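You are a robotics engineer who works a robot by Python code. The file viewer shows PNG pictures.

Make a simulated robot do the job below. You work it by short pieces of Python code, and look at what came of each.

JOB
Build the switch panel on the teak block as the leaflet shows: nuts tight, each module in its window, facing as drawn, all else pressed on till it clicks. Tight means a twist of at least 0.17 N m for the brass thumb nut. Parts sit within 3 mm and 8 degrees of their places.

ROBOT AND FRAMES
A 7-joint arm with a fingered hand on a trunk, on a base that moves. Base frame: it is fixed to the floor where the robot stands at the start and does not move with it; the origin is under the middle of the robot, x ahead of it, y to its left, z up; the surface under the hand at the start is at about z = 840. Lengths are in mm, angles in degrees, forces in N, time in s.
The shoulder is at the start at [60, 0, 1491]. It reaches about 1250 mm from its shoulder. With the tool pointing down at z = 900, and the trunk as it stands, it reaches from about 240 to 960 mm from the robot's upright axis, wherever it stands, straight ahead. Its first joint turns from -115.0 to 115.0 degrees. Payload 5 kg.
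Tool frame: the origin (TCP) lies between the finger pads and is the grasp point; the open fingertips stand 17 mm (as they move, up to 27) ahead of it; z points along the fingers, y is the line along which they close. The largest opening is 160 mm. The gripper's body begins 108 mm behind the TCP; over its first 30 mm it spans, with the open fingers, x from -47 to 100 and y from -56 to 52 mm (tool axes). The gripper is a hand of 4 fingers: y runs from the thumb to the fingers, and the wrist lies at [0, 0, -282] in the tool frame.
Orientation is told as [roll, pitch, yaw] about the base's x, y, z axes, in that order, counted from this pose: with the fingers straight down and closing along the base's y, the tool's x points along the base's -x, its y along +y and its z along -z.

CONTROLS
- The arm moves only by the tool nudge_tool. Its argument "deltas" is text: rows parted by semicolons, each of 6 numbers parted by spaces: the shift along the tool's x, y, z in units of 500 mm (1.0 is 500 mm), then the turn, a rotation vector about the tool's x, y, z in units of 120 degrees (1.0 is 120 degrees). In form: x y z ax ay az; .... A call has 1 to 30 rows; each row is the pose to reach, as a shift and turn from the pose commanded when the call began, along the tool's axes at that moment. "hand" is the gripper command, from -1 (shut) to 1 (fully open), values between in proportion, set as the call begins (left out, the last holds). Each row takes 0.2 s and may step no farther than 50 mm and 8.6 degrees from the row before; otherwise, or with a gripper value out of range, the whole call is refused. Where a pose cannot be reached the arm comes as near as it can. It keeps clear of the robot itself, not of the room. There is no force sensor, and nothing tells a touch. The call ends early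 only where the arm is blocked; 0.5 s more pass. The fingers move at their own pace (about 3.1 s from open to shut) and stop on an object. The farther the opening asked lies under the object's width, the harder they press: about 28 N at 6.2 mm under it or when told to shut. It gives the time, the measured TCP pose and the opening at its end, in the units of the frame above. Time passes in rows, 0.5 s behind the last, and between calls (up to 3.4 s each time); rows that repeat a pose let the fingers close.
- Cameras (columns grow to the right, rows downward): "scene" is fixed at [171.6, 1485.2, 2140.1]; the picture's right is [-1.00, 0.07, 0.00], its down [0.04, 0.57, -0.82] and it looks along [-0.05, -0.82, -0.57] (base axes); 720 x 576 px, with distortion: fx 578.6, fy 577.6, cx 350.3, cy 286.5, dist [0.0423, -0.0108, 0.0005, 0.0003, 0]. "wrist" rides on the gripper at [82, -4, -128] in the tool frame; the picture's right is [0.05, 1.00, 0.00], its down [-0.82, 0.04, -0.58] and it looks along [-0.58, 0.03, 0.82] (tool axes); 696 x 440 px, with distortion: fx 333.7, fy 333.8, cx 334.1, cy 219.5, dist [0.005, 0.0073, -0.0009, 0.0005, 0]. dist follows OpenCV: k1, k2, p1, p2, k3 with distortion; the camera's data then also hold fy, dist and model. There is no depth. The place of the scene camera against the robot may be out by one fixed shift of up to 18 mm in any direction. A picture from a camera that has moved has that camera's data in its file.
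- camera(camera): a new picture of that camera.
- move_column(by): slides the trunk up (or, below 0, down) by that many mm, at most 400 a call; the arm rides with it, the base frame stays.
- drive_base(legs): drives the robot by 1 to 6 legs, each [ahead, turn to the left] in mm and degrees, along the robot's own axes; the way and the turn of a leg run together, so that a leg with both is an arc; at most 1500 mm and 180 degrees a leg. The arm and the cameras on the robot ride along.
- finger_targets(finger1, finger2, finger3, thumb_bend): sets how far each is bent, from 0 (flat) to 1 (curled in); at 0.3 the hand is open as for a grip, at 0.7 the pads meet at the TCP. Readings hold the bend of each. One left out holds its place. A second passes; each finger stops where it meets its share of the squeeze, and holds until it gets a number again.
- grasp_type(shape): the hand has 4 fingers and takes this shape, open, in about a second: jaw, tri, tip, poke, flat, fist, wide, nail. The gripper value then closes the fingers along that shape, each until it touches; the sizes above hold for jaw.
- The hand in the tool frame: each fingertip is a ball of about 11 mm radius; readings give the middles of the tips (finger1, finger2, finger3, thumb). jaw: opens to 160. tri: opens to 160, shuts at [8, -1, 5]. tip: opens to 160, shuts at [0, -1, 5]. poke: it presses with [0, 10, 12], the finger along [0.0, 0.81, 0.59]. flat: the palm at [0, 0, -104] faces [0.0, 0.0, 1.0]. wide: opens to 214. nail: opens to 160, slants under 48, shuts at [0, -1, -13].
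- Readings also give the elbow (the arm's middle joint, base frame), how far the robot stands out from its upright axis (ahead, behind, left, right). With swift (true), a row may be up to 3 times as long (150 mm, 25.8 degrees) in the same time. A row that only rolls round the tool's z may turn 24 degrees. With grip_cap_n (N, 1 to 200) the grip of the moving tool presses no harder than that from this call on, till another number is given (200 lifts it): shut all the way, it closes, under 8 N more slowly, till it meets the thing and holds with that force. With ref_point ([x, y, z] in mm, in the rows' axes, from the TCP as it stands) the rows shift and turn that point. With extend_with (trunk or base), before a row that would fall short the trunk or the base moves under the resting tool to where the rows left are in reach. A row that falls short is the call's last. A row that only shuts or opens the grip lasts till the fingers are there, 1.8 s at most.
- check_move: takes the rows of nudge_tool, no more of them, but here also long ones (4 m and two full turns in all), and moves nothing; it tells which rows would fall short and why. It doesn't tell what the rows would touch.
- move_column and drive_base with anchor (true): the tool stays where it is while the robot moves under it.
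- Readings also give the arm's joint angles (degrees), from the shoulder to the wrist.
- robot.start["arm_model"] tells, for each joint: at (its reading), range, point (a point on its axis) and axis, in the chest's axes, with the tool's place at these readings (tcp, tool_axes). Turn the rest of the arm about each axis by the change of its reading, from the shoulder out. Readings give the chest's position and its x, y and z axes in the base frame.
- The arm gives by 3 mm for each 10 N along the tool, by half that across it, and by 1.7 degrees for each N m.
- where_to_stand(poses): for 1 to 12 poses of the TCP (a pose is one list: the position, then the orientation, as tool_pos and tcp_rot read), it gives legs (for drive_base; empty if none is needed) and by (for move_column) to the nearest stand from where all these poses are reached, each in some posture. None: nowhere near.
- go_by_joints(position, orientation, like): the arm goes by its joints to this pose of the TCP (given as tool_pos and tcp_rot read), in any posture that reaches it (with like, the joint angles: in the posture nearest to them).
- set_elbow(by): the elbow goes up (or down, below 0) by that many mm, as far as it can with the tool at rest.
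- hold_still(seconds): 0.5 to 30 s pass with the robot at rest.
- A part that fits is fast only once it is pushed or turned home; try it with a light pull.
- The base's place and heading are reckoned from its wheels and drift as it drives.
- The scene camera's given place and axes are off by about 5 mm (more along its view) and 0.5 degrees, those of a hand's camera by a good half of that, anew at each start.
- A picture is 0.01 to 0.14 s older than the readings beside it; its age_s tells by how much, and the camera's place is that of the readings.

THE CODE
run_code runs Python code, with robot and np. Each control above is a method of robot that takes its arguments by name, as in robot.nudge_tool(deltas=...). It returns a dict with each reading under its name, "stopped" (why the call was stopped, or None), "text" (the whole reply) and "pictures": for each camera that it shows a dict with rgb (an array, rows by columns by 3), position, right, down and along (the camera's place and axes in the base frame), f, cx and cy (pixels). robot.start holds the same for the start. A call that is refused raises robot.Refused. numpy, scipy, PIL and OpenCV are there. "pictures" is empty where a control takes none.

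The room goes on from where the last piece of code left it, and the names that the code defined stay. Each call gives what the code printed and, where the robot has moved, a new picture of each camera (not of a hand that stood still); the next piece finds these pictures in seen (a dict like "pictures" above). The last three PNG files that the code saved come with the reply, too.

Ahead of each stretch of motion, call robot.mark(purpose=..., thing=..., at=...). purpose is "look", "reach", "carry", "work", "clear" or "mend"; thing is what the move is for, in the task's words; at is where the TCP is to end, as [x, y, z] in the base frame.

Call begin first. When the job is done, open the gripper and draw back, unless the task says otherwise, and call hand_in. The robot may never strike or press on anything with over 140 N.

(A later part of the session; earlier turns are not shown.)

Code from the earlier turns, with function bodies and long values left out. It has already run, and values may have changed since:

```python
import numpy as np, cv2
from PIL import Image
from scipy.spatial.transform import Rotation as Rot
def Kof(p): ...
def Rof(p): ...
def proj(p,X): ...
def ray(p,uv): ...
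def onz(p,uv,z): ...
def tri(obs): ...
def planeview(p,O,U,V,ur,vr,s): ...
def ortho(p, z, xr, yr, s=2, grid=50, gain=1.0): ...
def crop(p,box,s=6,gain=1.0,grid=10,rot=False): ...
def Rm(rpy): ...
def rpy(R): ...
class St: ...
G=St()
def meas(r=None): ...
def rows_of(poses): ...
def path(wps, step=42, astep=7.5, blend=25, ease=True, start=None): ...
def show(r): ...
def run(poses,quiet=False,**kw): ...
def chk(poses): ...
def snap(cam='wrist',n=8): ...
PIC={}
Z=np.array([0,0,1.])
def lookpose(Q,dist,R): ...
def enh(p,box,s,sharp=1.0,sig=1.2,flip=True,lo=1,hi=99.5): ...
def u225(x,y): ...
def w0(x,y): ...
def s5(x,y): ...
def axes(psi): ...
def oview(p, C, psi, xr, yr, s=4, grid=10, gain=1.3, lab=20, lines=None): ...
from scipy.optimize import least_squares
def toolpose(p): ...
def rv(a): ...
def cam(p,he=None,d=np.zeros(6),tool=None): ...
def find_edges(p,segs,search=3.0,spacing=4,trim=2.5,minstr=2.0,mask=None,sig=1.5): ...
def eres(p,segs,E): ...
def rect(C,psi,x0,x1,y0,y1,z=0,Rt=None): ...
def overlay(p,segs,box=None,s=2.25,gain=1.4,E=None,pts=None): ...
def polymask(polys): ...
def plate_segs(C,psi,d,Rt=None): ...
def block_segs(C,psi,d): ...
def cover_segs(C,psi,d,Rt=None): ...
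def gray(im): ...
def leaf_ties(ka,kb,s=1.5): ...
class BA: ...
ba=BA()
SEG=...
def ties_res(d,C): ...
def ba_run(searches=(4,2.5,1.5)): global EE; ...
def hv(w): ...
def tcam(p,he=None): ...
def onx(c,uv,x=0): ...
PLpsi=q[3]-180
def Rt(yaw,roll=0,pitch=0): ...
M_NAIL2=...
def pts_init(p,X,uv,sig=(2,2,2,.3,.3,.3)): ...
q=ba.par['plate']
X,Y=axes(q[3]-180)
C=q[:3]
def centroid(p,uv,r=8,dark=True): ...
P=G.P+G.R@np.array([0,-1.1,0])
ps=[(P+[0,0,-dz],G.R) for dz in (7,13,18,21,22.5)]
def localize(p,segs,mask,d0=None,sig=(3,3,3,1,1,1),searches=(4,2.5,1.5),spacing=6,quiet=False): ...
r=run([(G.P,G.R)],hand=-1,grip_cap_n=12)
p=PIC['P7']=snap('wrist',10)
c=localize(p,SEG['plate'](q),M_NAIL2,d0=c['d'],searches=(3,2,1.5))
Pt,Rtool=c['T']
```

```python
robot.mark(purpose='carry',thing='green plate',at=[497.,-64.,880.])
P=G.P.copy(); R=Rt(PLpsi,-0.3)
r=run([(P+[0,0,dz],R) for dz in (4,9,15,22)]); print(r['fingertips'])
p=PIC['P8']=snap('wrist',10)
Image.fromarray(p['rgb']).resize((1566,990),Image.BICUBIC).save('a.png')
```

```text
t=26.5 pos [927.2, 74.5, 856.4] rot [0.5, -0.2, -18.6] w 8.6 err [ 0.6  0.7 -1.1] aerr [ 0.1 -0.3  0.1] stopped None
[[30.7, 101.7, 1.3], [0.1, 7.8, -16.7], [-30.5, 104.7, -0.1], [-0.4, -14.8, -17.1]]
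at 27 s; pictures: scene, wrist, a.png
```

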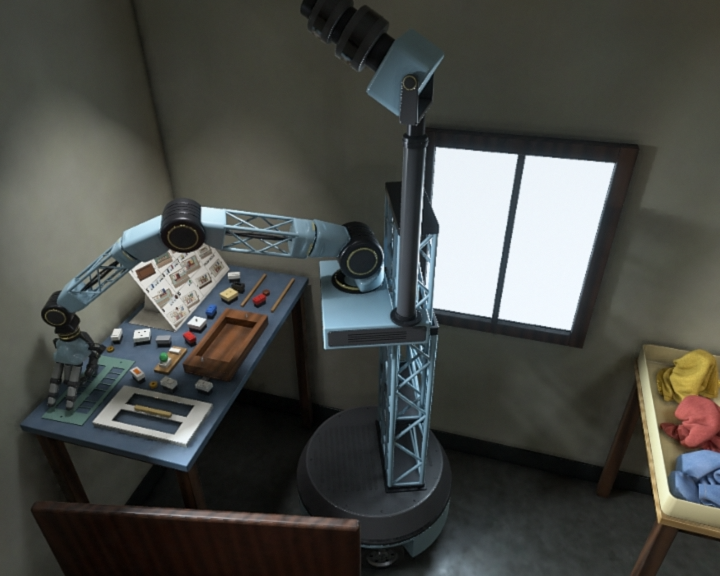

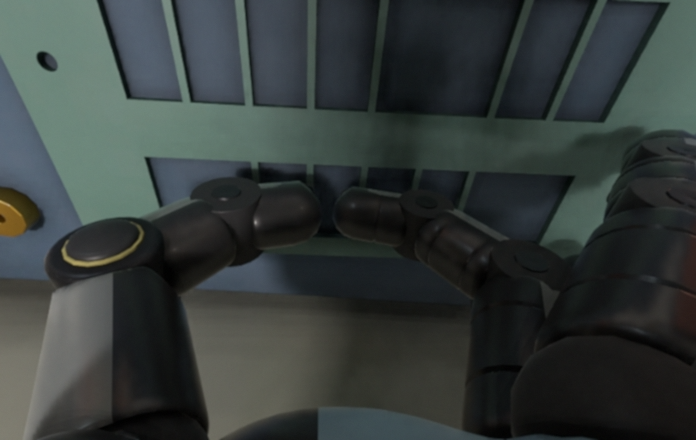

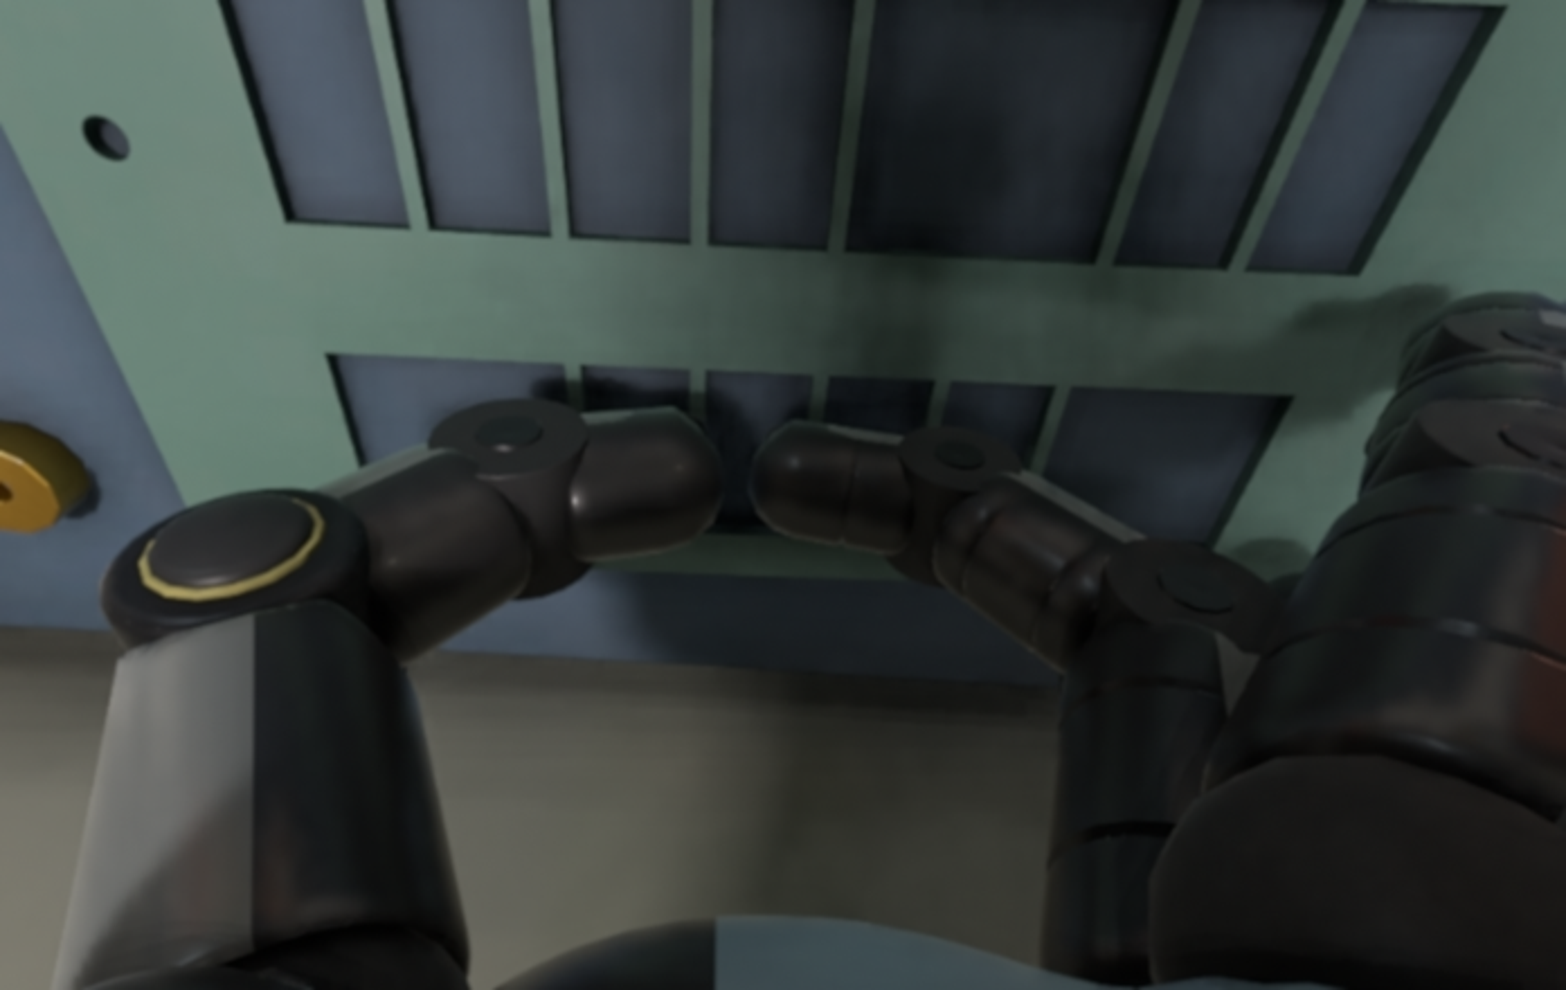

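```python
r=robot.hold_still(seconds=1.0); G.last=r; show(r); print(r['fingertips'],r['bend'])
p=PIC['P9']=snap('wrist',10)
Image.fromarray(p['rgb']).resize((1566,990),Image.BICUBIC).save('a.png')
for i,(P,R,r) in enumerate(G.log): print(i,r['clock'],r['gripper_width'],r['bend'],r['fingertips'])
```

```text
t=27.7 pos [927.1, 74.6, 856.5] rot [0.3, -0.2, -18.6] w 0.0 err [ 0.5  0.8 -1. ] aerr [-0.1 -0.2  0.1] stopped None
[[30.7, 113.8, -6.1], [0.0, 6.0, -12.3], [-30.2, 113.4, -6.2], [0.0, -11.1, -14.7]] [0.11, 0.76, 0.11, 0.85]
0 1.9 160.2 [0.3, 0.3, 0.3, 0.3] [[30.0, 89.9, 6.3], [0.6, 89.8, 6.0], [-29.8, 90.2, 6.7], [-0.6, -92.3, 4.0]]
1 3.6 160.2 [0.3, 0.3, 0.3, 0.3] [[30.0, 89.9, 6.3], [0.6, 89.8, 6.0], [-29.8, 90.2, 6.7], [-0.6, -92.3, 4.0]]
2 6.4 160.2 [0.3, 0.3, 0.3, 0.3] [[30.0, 89.9, 6.3], [0.6, 89.8, 6.0], [-29.8, 90.2, 6.7], [-0.6, -92.3, 4.0]]
3 9.2 160.2 [0.01, 0.3, 0.01, 0.3] [[30.0, 124.2, -14.3], [0.6, 89.8, 6.0], [-29.9, 123.3, -14.1], [0.6, -93.7, 4.2]]
4 15.2 160.2 [0.01, 0.3, 0.01, 0.3] [[30.0, 124.2, -14.3], [0.6, 89.8, 6.0], [-29.9, 123.3, -14.1], [0.6, -93.7, 4.2]]
5 17.7 42.8 [0.02, 0.68, 0.01, 0.5] [[30.0, 124.2, -14.3], [0.2, 26.6, -13.2], [-29.9, 123.3, -14.1], [0.2, -33.4, -12.3]]
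6 21.3 25.9 [0.01, 0.69, 0.02, 0.53] [[30.2, 124.9, -14.8], [-0.6, 23.3, -12.4], [-29.7, 124.0, -13.2], [-0.2, -26.1, -13.3]]
7 22.6 26.3 [0.01, 0.69, 0.02, 0.53] [[30.2, 124.9, -14.8], [-0.6, 23.3, -12.4], [-29.7, 124.0, -13.2], [-0.2, -26.1, -13.3]]
8 23.3 25.9 [0.01, 0.69, 0.02, 0.54] [[30.2, 124.9, -14.8], [-0.6, 23.3, -12.4], [-29.7, 124.0, -13.2], [-0.3, -25.0, -14.7]]
9 24.1 25.4 [0.01, 0.69, 0.01, 0.54] [[30.2, 124.9, -14.8], [-0.6, 23.3, -12.4], [-29.8, 123.2, -14.6], [-0.5, -25.1, -13.1]]
10 25.2 20.6 [0.05, 0.71, 0.04, 0.55] [[30.4, 120.9, -12.0], [0.3, 20.2, -11.8], [-30.0, 119.7, -10.6], [0.2, -24.4, -14.4]]
11 26.5 8.6 [0.21, 0.77, 0.18, 0.88] [[30.7, 101.7, 1.3], [0.1, 7.8, -16.7], [-30.5, 104.7, -0.1], [-0.4, -14.8, -17.1]]
at 28 s; pictures: scene, wrist, a.png
```

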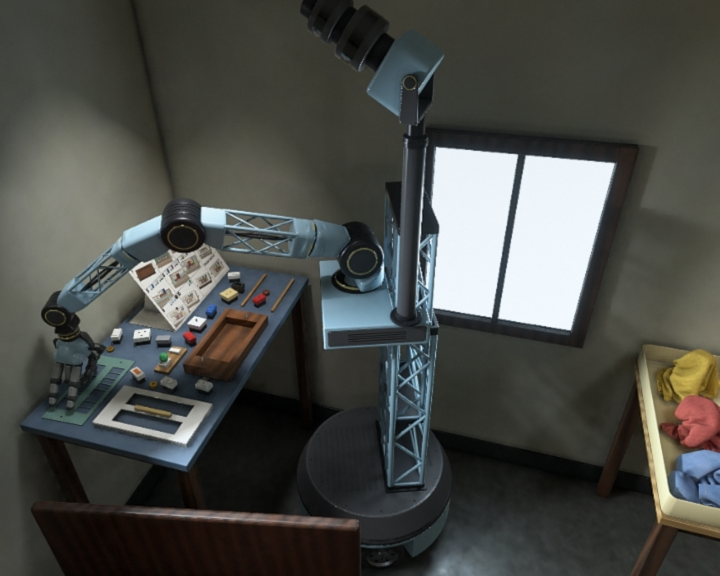

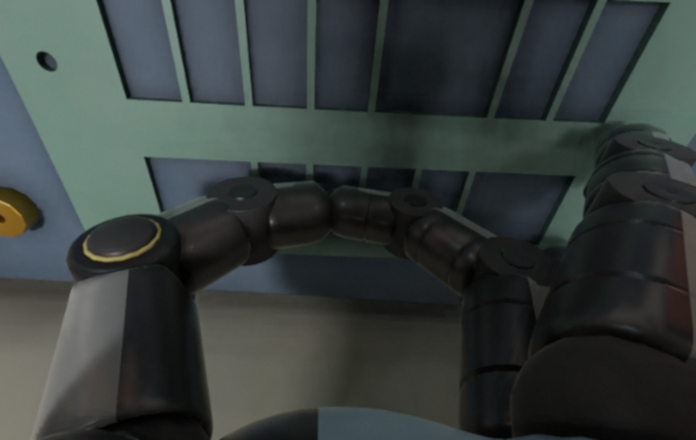

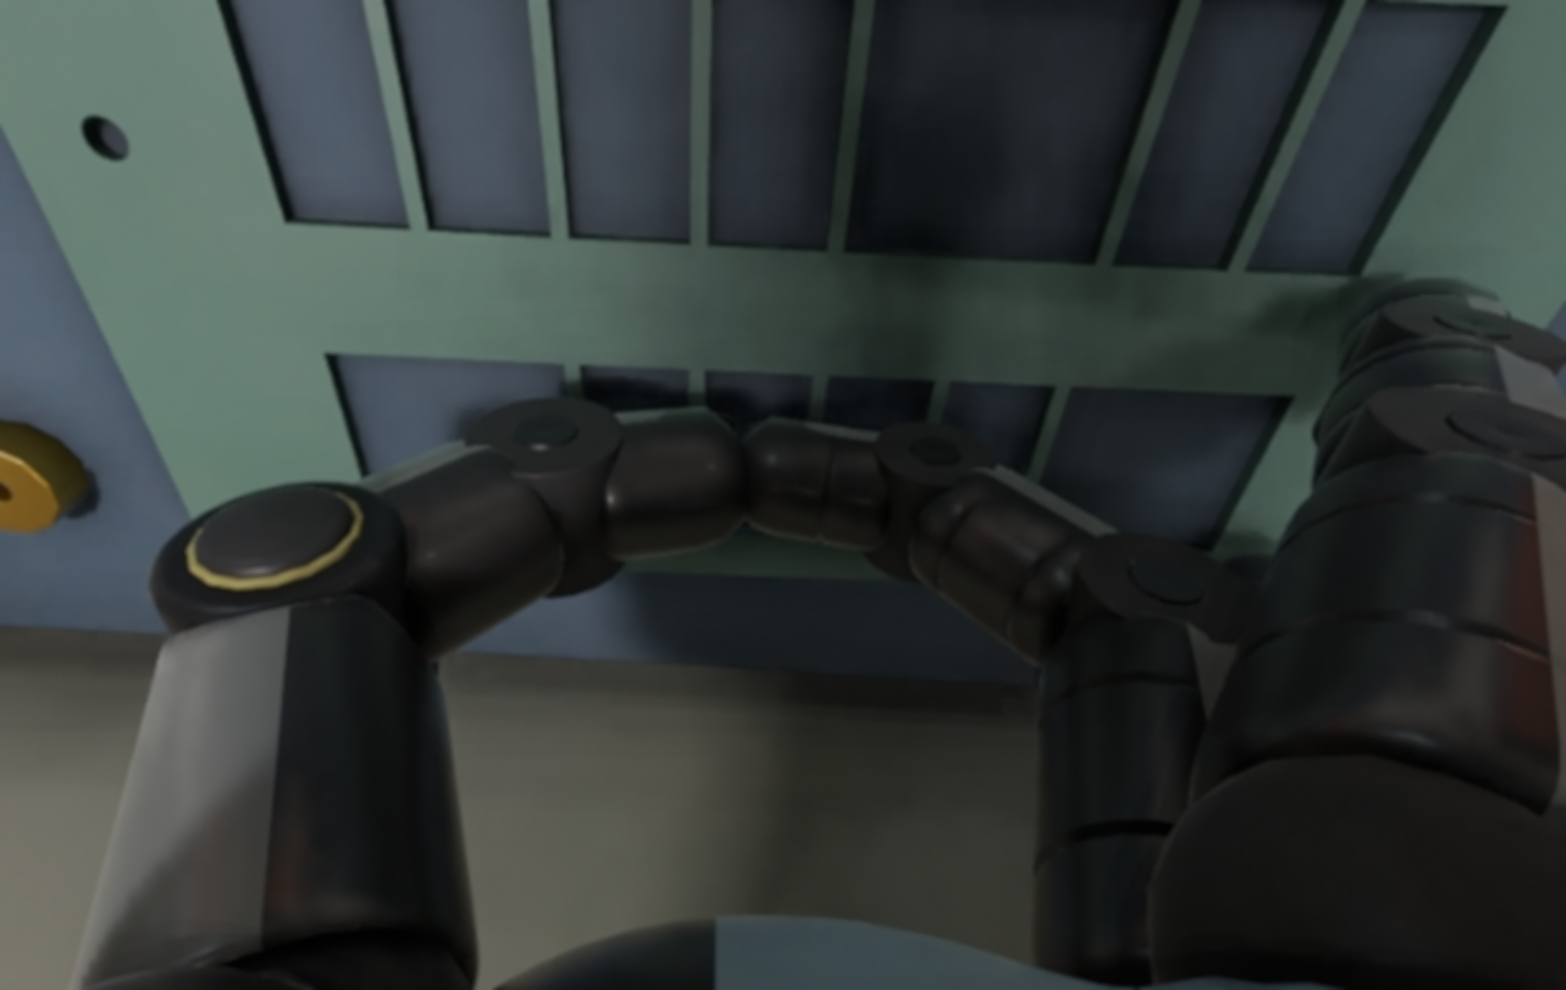

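```python
robot.mark(purpose='mend',thing='green plate',at=[float(v) for v in G.P])
r=robot.finger_targets(finger1=0,finger3=0); G.last=r; show(r); print(r['text'])
p=PIC['P10']=snap('wrist',10)
def fit_obj(c,segfun,x0,sig,mask=None,searches=(4,2.5,1.5),spacing=5,quiet=False,**kw):
    x0=np.array(x0,float); x=x0.copy(); cs=c if isinstance(c,list) else [c]; ms=mask if isinstance(mask,list) else [mask]*len(cs)
    for se in searches:
        Es=[find_edges(k,segfun(x),search=se,mask=m,spacing=spacing,**kw) for k,m in zip(cs,ms)]
        def f(x):
            S=segfun(x); r=np.concatenate([eres(k,S,E) for k,E in zip(cs,Es)])/.4
            return np.concatenate([np.sign(r)*np.sqrt(2*np.log1p(r*r/2)),(x-x0)/np.array(sig)])
        o=least_squares(f,x); x=o.x
    if not quiet: print('fit',x,'n',[len(E) for E in Es],'med',[round(float(np.median(np.abs(eres(k,segfun(x),E)))),2) if len(E) else None for k,E in zip(cs,Es)],'sd',np.sqrt(np.diag(np.linalg.inv(o.jac.T@o.jac))))
    G.E=Es
    return x
PD=ba.par['plate'][4:].copy()
c=cam(p); w=onz(c,[u225(286,221),u225(1361,274),u225(327,353),u225(1296,396)],842.5); print(w,w.mean(0))
x=fit_obj(c,lambda x:plate_segs(x[:3],x[3],PD),[*w.mean(0),161.3],[5,5,5,2],M_NAIL2)
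overlay(c,plate_segs(x[:3],x[3],PD)).save('a.png')
```

```text
t=29.0 pos [927.1, 74.6, 856.5] rot [0.3, -0.2, -18.6] w 121.6 err [ 0.5  0.8 -1. ] aerr [-0.1 -0.2  0.1] stopped None
clock: 29.0
tool_pos: [927.1, 74.6, 856.5]
tcp_rot: [0.3, -0.2, -18.6]
gripper_width: 121.6
shape: fingers
bend: [0.03, 0.76, 0.01, 0.85]
fingertips: [[29.9, 121.8, -12.0], [0.0, 6.0, -12.3], [-29.4, 126.1, -15.9], [0.0, -11.1, -14.7]]
joint angles: [-8.7, 68.3, -7.9, 60.0, 9.6, 52.0, -71.6]
elbow: [533.6, 67.6, 1386.2]
trunk travel left (down, up): [-596.0, 394.0]
robot x, y, heading: [-1.0, -0.3, 0.3]
stands out: [1010.0, 310.0, 350.0, 350.0]
chest position: [0.2, -0.2, 1240.2]
chest axes: [[1.0, 0.0, -0.0002], [0.0, 1.0, -0.0001], [0.0002, 0.0001, 1.0]]
[[866.96   6.07 842.5 ]
 [930.26 196.04 842.5 ]
 [891.41  -1.8  842.5 ]
 [954.88 187.92 842.5 ]] [910.88  97.06 842.5 ]
fit [910.98  96.66 842.23 161.52] n [585] med [0.11] sd [0.02 0.01 0.02 0.01]
at 29 s; pictures: scene, wrist, a.png
```

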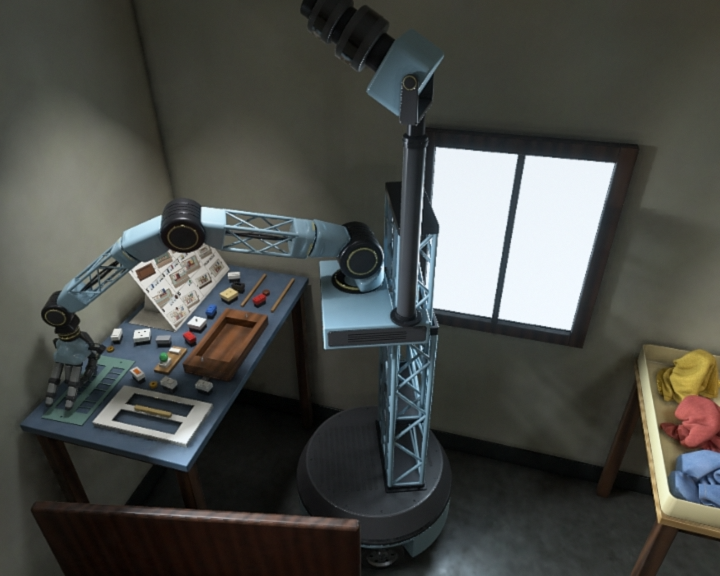

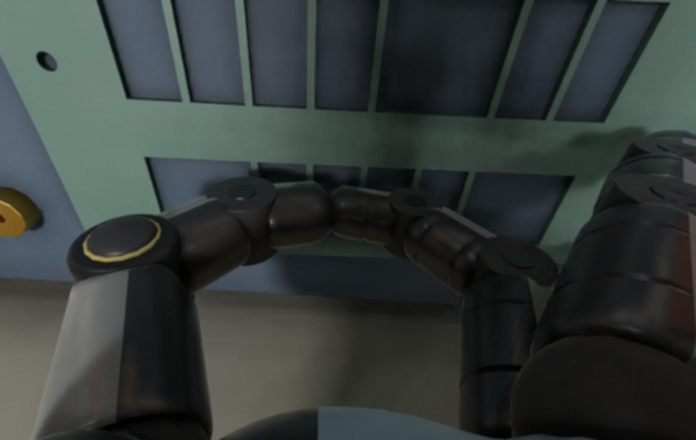

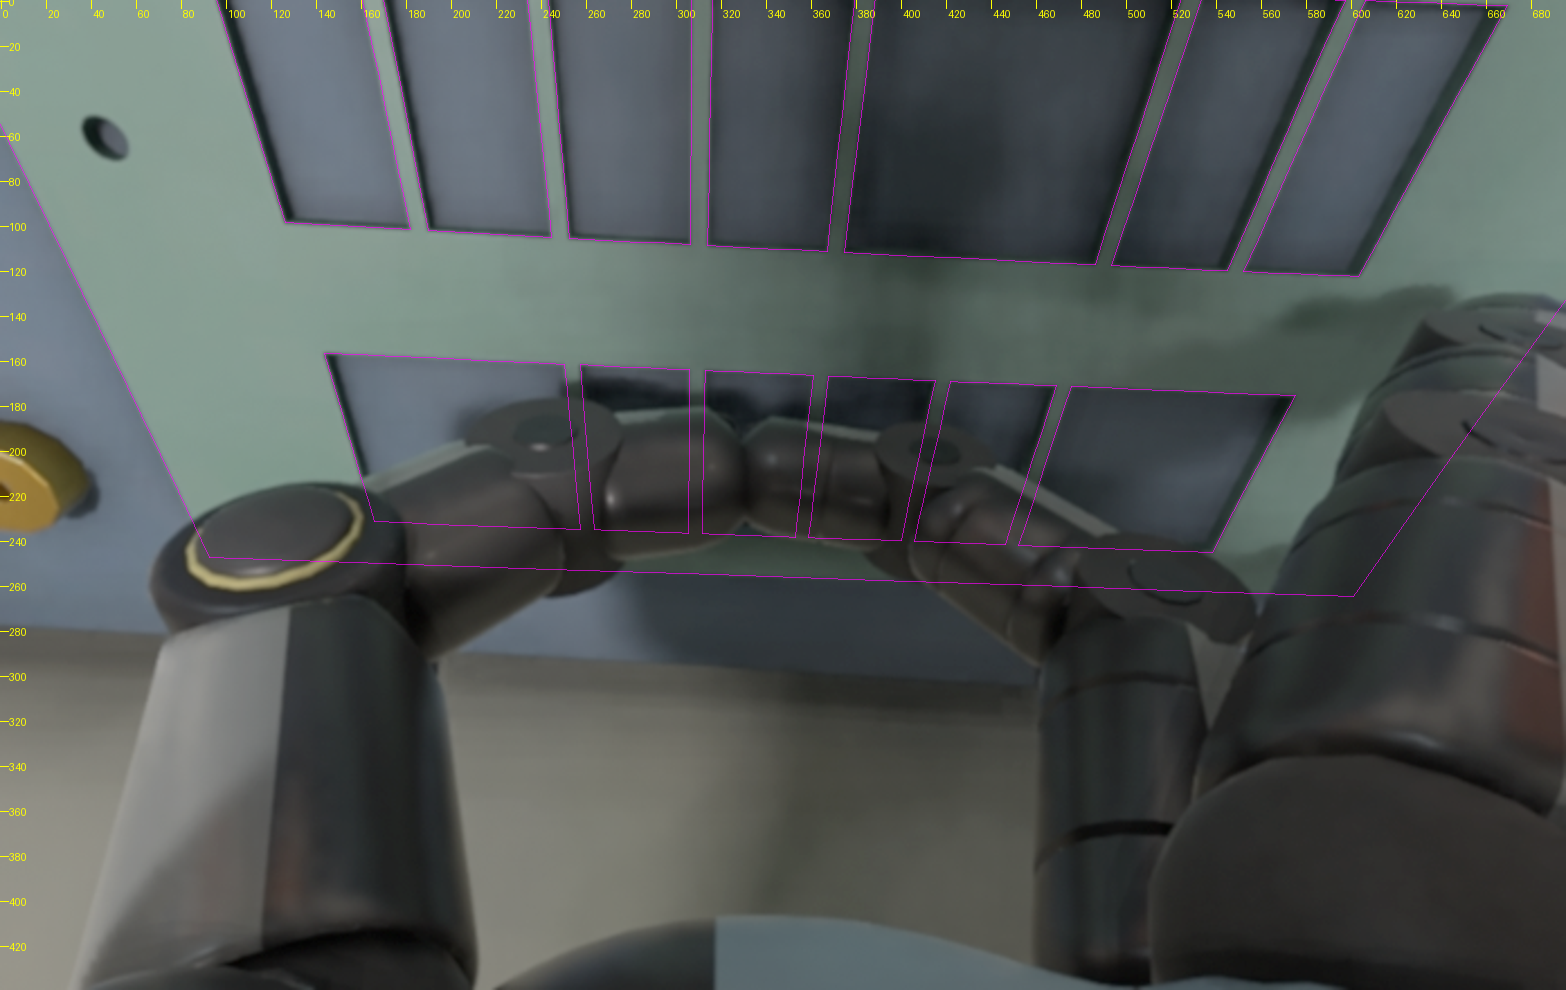

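```python
PLC=x[:3].copy(); PLpsi=x[3]-180; X,Y=axes(PLpsi)
GP=PLC-38.2*X+22.4*Y
R=Rt(PLpsi,0.0); P=np.array([GP[0],GP[1],868.])+R@np.array([0,0.6,0])-[0.5,0.8,0]
robot.mark(purpose='mend',thing='green plate',at=[float(GP[0]),float(GP[1]),840.])
ps=[(G.P+(P-G.P)*f+[0,0,dz],R) for f,dz in ((.15,12),(.45,12),(.75,8),(.95,3),(1,0))]
r=run(ps,hand=hv(27)); print(r['shape'],r['fingertips'])
p=PIC['P11']=snap('wrist',10)
PS=plate_segs(PLC,PLpsi+180,PD)
c=localize(p,PS,M_NAIL2,searches=(3,2,1.5)); Pt,Rtool=c['T']
print('grasp pt in tool',Rtool.T@(GP-Pt),rpy(Rtool))
overlay(c,PS,gain=1.8).save('a.png')
```

```text
t=30.5 pos [944.6, 127.2, 868.7] rot [0.3, -0.1, -18.6] w 25.5 err [0.6 1.6 0.7] aerr [ 0.3 -0.2 -0.1] stopped None
nail [[30.0, 125.2, -15.0], [-0.1, 23.1, -12.1], [-29.9, 125.0, -15.5], [-0.7, -25.7, -15.1]]
localize d [ 1.74  0.11  0.8  -0.12 -0.07 -0.03] n 489 med 0.08 sd [0.03 0.02 0.03 0.02 0.04 0.01]
grasp pt in tool [ 0.5  -1.66 26.63] [  0.34  -0.17 -18.68]
at 30 s; pictures: scene, wrist, a.png
```

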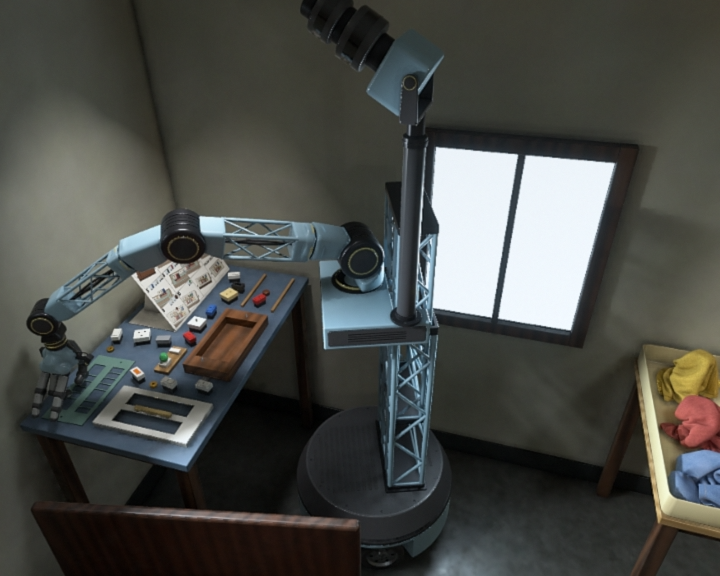

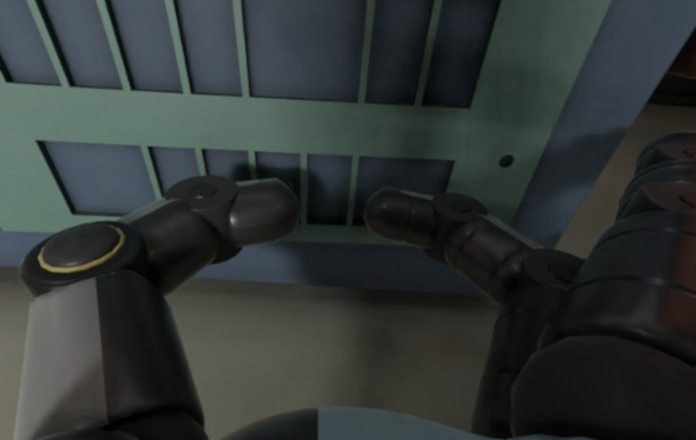

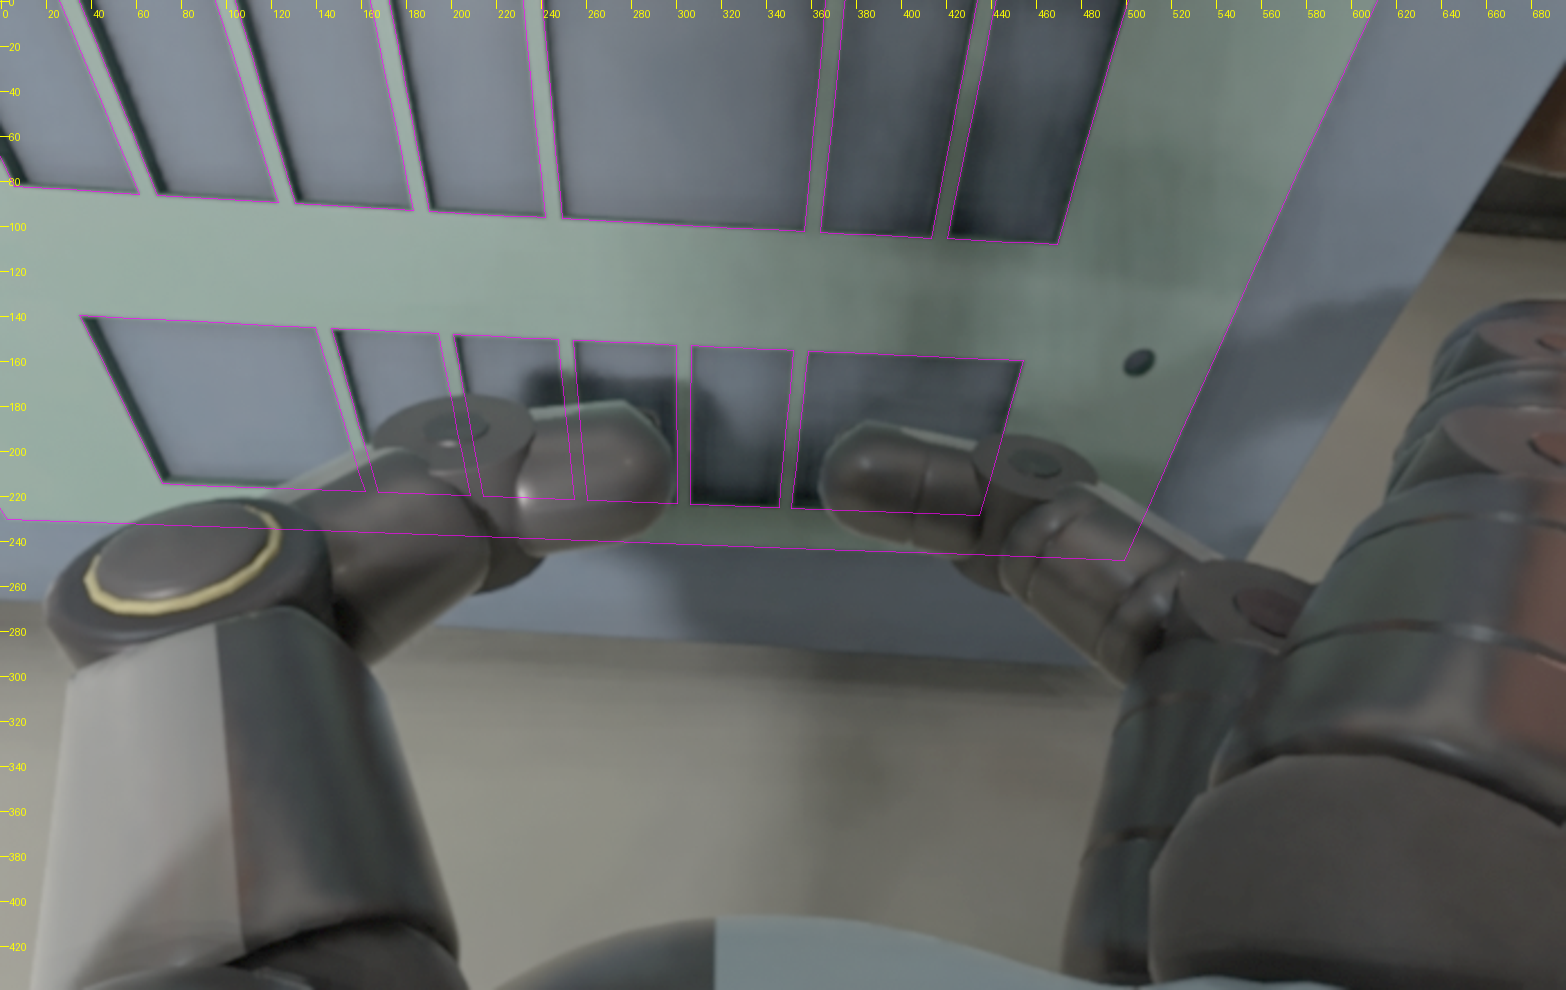

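```python
P=G.P+G.R@np.array([0.3,-1.0,0]); R=Rt(PLpsi,0.3)
r=run([(P+[0,0,-dz],R) for dz in (9,18,25,30,32.5)]); print(r['fingertips'])
def where(tag,segs,pt,mask=M_NAIL2):
    p=PIC[tag]=snap('wrist',8); c=localize(p,segs,mask,searches=(4,2,1.5),quiet=True); Pt,Rtool=c['T']
    print(tag,'pt in tool',Rtool.T@(pt-Pt),rpy(Rtool),'d',c['d']); return c
c=where('P12',PS,GP)
r=run([(G.P,G.R)],hand=-1,grip_cap_n=15); print(r['fingertips'])
r=robot.finger_targets(finger1=0,finger3=0); G.last=r; show(r); print(r['fingertips'])
c=where('P13',PS,GP)
crop(PIC['P13'],(150,150,510,290),4.3,gain=2.2).save('a.png')
P=G.P.copy()
r=run([(P+[0,0,dz],R) for dz in (4,8,13,18,24)]); print(r['fingertips'])
p=PIC['P14']=snap('wrist',10)
Image.fromarray(p['rgb']).resize((1566,990),Image.BICUBIC).save('b.png')
```

```text
t=31.9 pos [943.0, 126.2, 838.4] rot [-0.4, -0.4, -18.5] w 27.1 err [-0.4  1.5  2.9] aerr [-0.2 -0.3 -0. ] stopped None
[[30.0, 125.2, -15.0], [-0.1, 23.1, -12.1], [-29.9, 125.0, -15.5], [0.2, -26.3, -15.2]]
P12 pt in tool [-0.14 -0.46 -2.59] [ -0.36  -0.44 -18.64] d [ 0.9  -0.83  0.78 -0.04 -0.13 -0.09]
t=33.2 pos [943.8, 127.1, 838.9] rot [0.6, -0.3, -18.6] w 19.8 err [0.4 2.4 3.4] aerr [ 0.8 -0.6 -0.1] stopped None
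[[30.5, 117.1, -8.7], [0.0, 20.5, -11.6], [-29.4, 117.3, -8.3], [-0.2, -23.7, -14.5]]
t=34.1 pos [943.9, 127.0, 838.8] rot [0.1, -0.4, -18.6] w 135.8 err [0.5 2.3 3.3] aerr [ 0.3 -0.5 -0.1] stopped None
[[29.9, 124.0, -14.5], [0.0, 20.5, -11.6], [-30.2, 124.0, -15.4], [-0.2, -23.7, -14.5]]
P13 pt in tool [-0.32 -0.9  -2.12] [  0.03  -0.44 -18.65] d [ 0.12  1.63  0.72 -0.09 -0.04 -0.03]
t=35.6 pos [944.4, 126.8, 858.0] rot [-0.1, -0.3, -18.6] w 135.9 err [ 1.   2.1 -1.5] aerr [ 0.1 -0.3 -0.1] stopped None
[[30.1, 124.3, -14.2], [0.1, 19.1, -12.1], [-30.2, 124.3, -15.0], [0.2, -23.1, -13.1]]
at 36 s; pictures: scene, wrist, a.png, b.png
```

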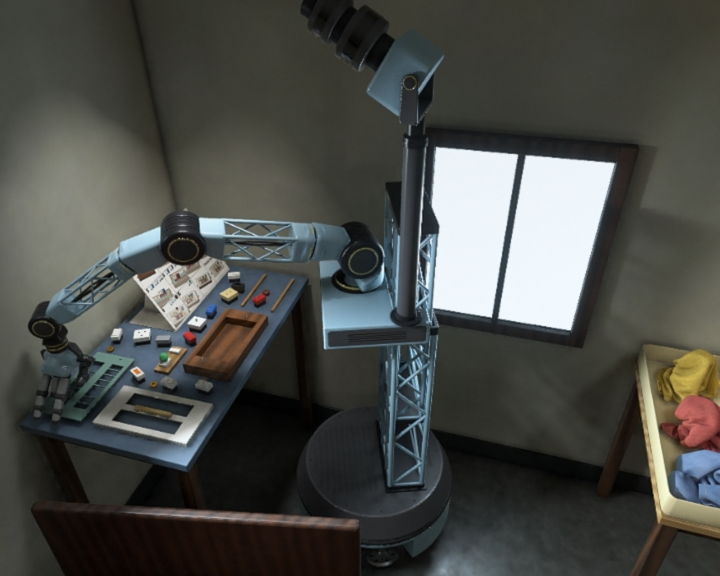

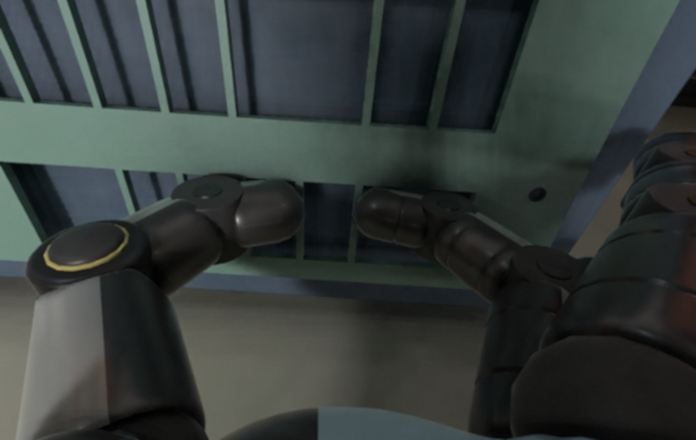

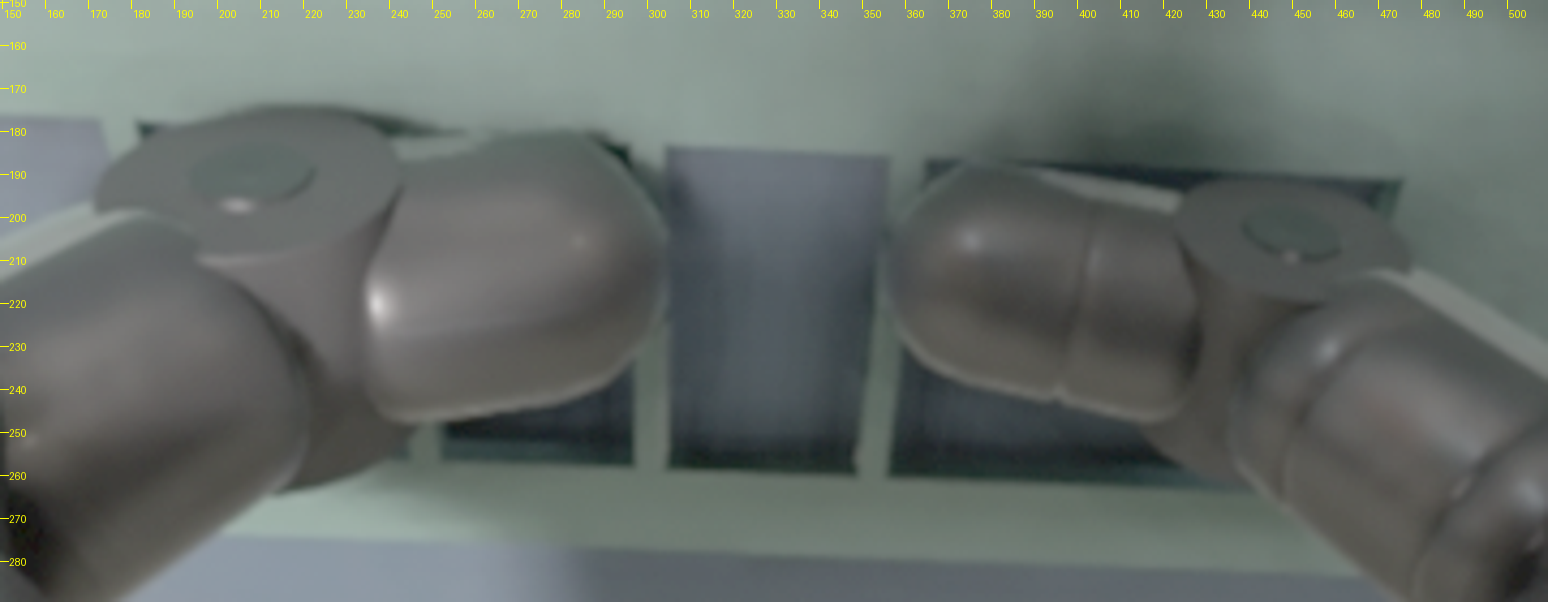

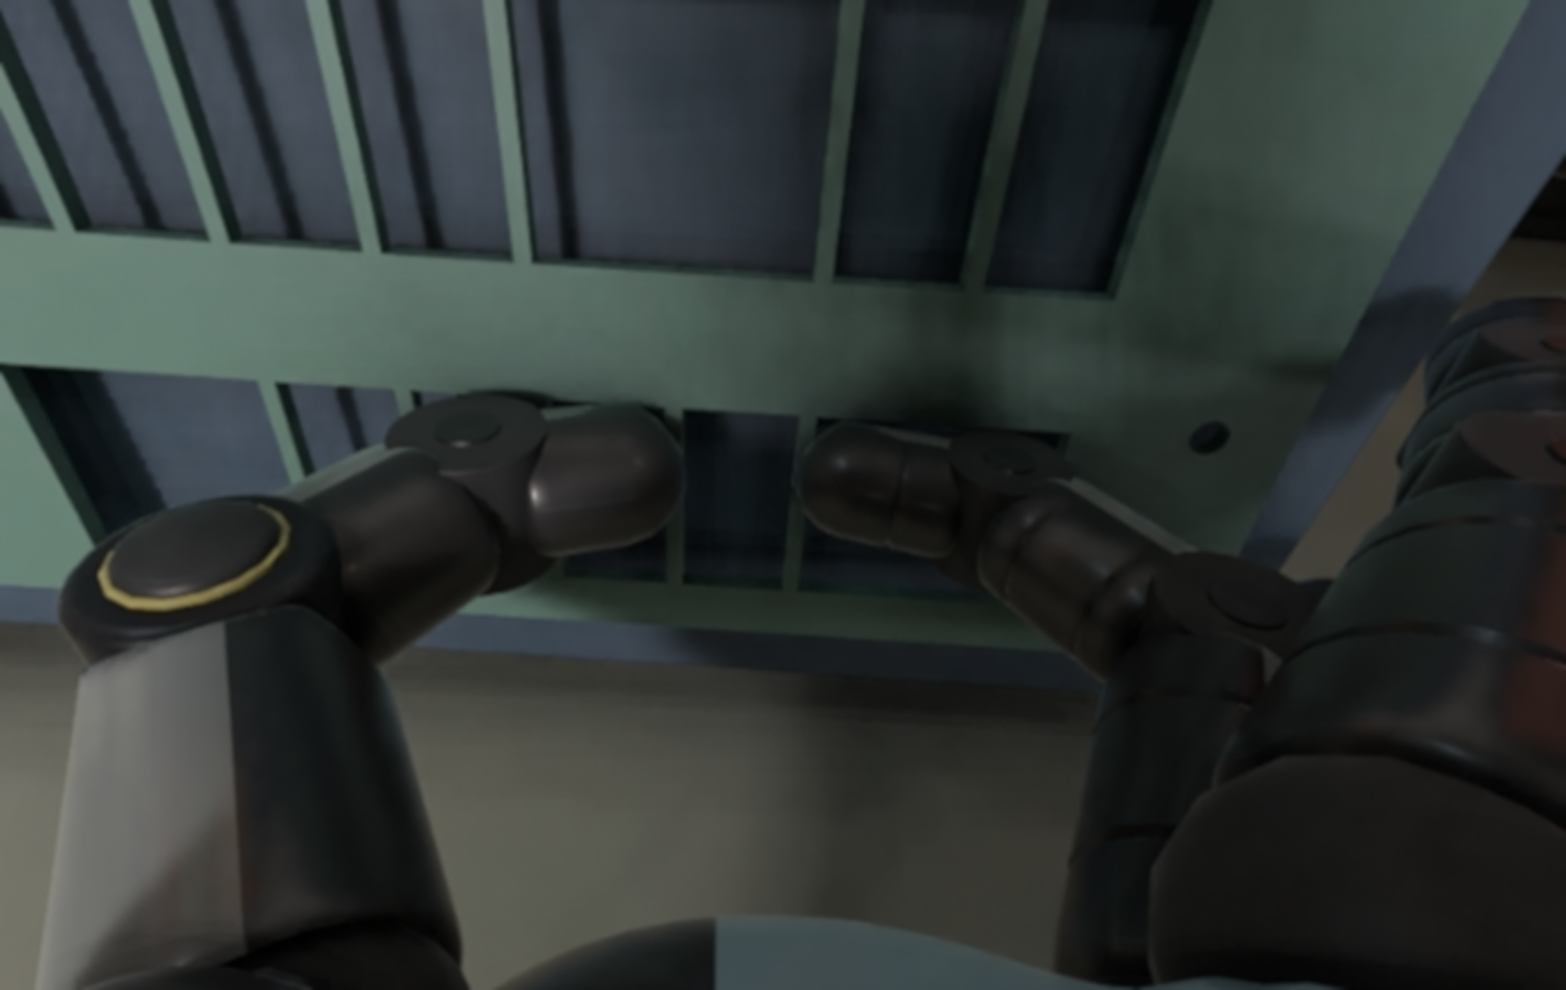

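```python
# object frames: X right, Y away, Z up; T=(origin, 3x3)
def Rpsi(psi):
    X,Y=axes(psi); return np.c_[X,Y,Z]
PLOC=plate_segs([0,0,0],90,PD)   # psi=90 gives X=(1,0,0), Y=(0,1,0)
def tsegs(loc,C,R): return [(C+R@a,C+R@b) for a,b in loc]
def fit_pose(c,loc,C,R,sig=(5,5,5,5,5,5),mask=None,searches=(4,2.5,1.5),piv=None,**kw):
    piv=np.zeros(3) if piv is None else np.array(piv,float)
    def T(x):
        R2=R@rv(x[3:]); return C+R@piv+R@x[:3]-R2@piv,R2
    x=fit_obj(c,lambda x:tsegs(loc,*T(x)),np.zeros(6),sig,mask,searches,**kw)
    return T(x)
def pnp(c,locpts,uv,C,R,sig=(20,20,20,20,20,20)):
    L=np.array(locpts,float)
    f=lambda x: np.concatenate([(proj(c,C+x[:3]+L@(R@rv(x[3:])).T)-np.array(uv)).ravel(),x/np.array(sig)])
    o=least_squares(f,np.zeros(6)); x=o.x; return C+x[:3],R@rv(x[3:])
Pt,Rtool=c['T']; C0=Rtool.T@(PLC-Pt); R0_=Rtool.T@Rpsi(PLpsi+180)
tc=tcam(PIC['P14'])
C1,R1=pnp(tc,[(100.3,12.7,0),(-100.3,-12.7,0),(126,-12,0),(49.4,-55.3,0),(1.6,12.7,0),(27.1,-12.7,0)],[u225(1115,297),u225(2,366),u225(1209,437),u225(785,588),u225(532,262),u225(683,410)],C0,R0_)
C1,R1=fit_pose(tc,PLOC,C1,R1,mask=M_NAIL2)
print(C0,C1,Rot.from_matrix(R0_.T@R1).as_rotvec(degrees=True))
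r=robot.hold_still(seconds=1.0); G.last=r; print(r['fingertips'])
p=PIC['P15']=snap('wrist',10)
C2,R2=fit_pose(tcam(p),PLOC,C1,R1,mask=M_NAIL2)
print(C2,Rot.from_matrix(R0_.T@R2).as_rotvec(degrees=True))
overlay(tcam(p),tsegs(PLOC,C2,R2),gain=1.8).save('a.png')
```

```text
fit [-0.07  0.22  0.27 -0.26  0.16 -0.37] n [606] med [0.09] sd [0.01 0.02 0.02 0.02 0.01 0.01]
[ 21.97 -39.16  -2.31] [ 22.05 -39.9    0.88] [-2.56 -2.19 -0.01]
[[30.1, 124.3, -14.2], [0.1, 19.1, -12.1], [-30.2, 124.3, -15.0], [0.2, -23.1, -13.1]]
fit [-0. -0. -0.  0. -0. -0.] n [611] med [0.09] sd [0.01 0.02 0.02 0.02 0.01 0.01]
[ 22.05 -39.9    0.89] [-2.56 -2.2  -0.01]
at 37 s; pictures: scene, wrist, a.png
```

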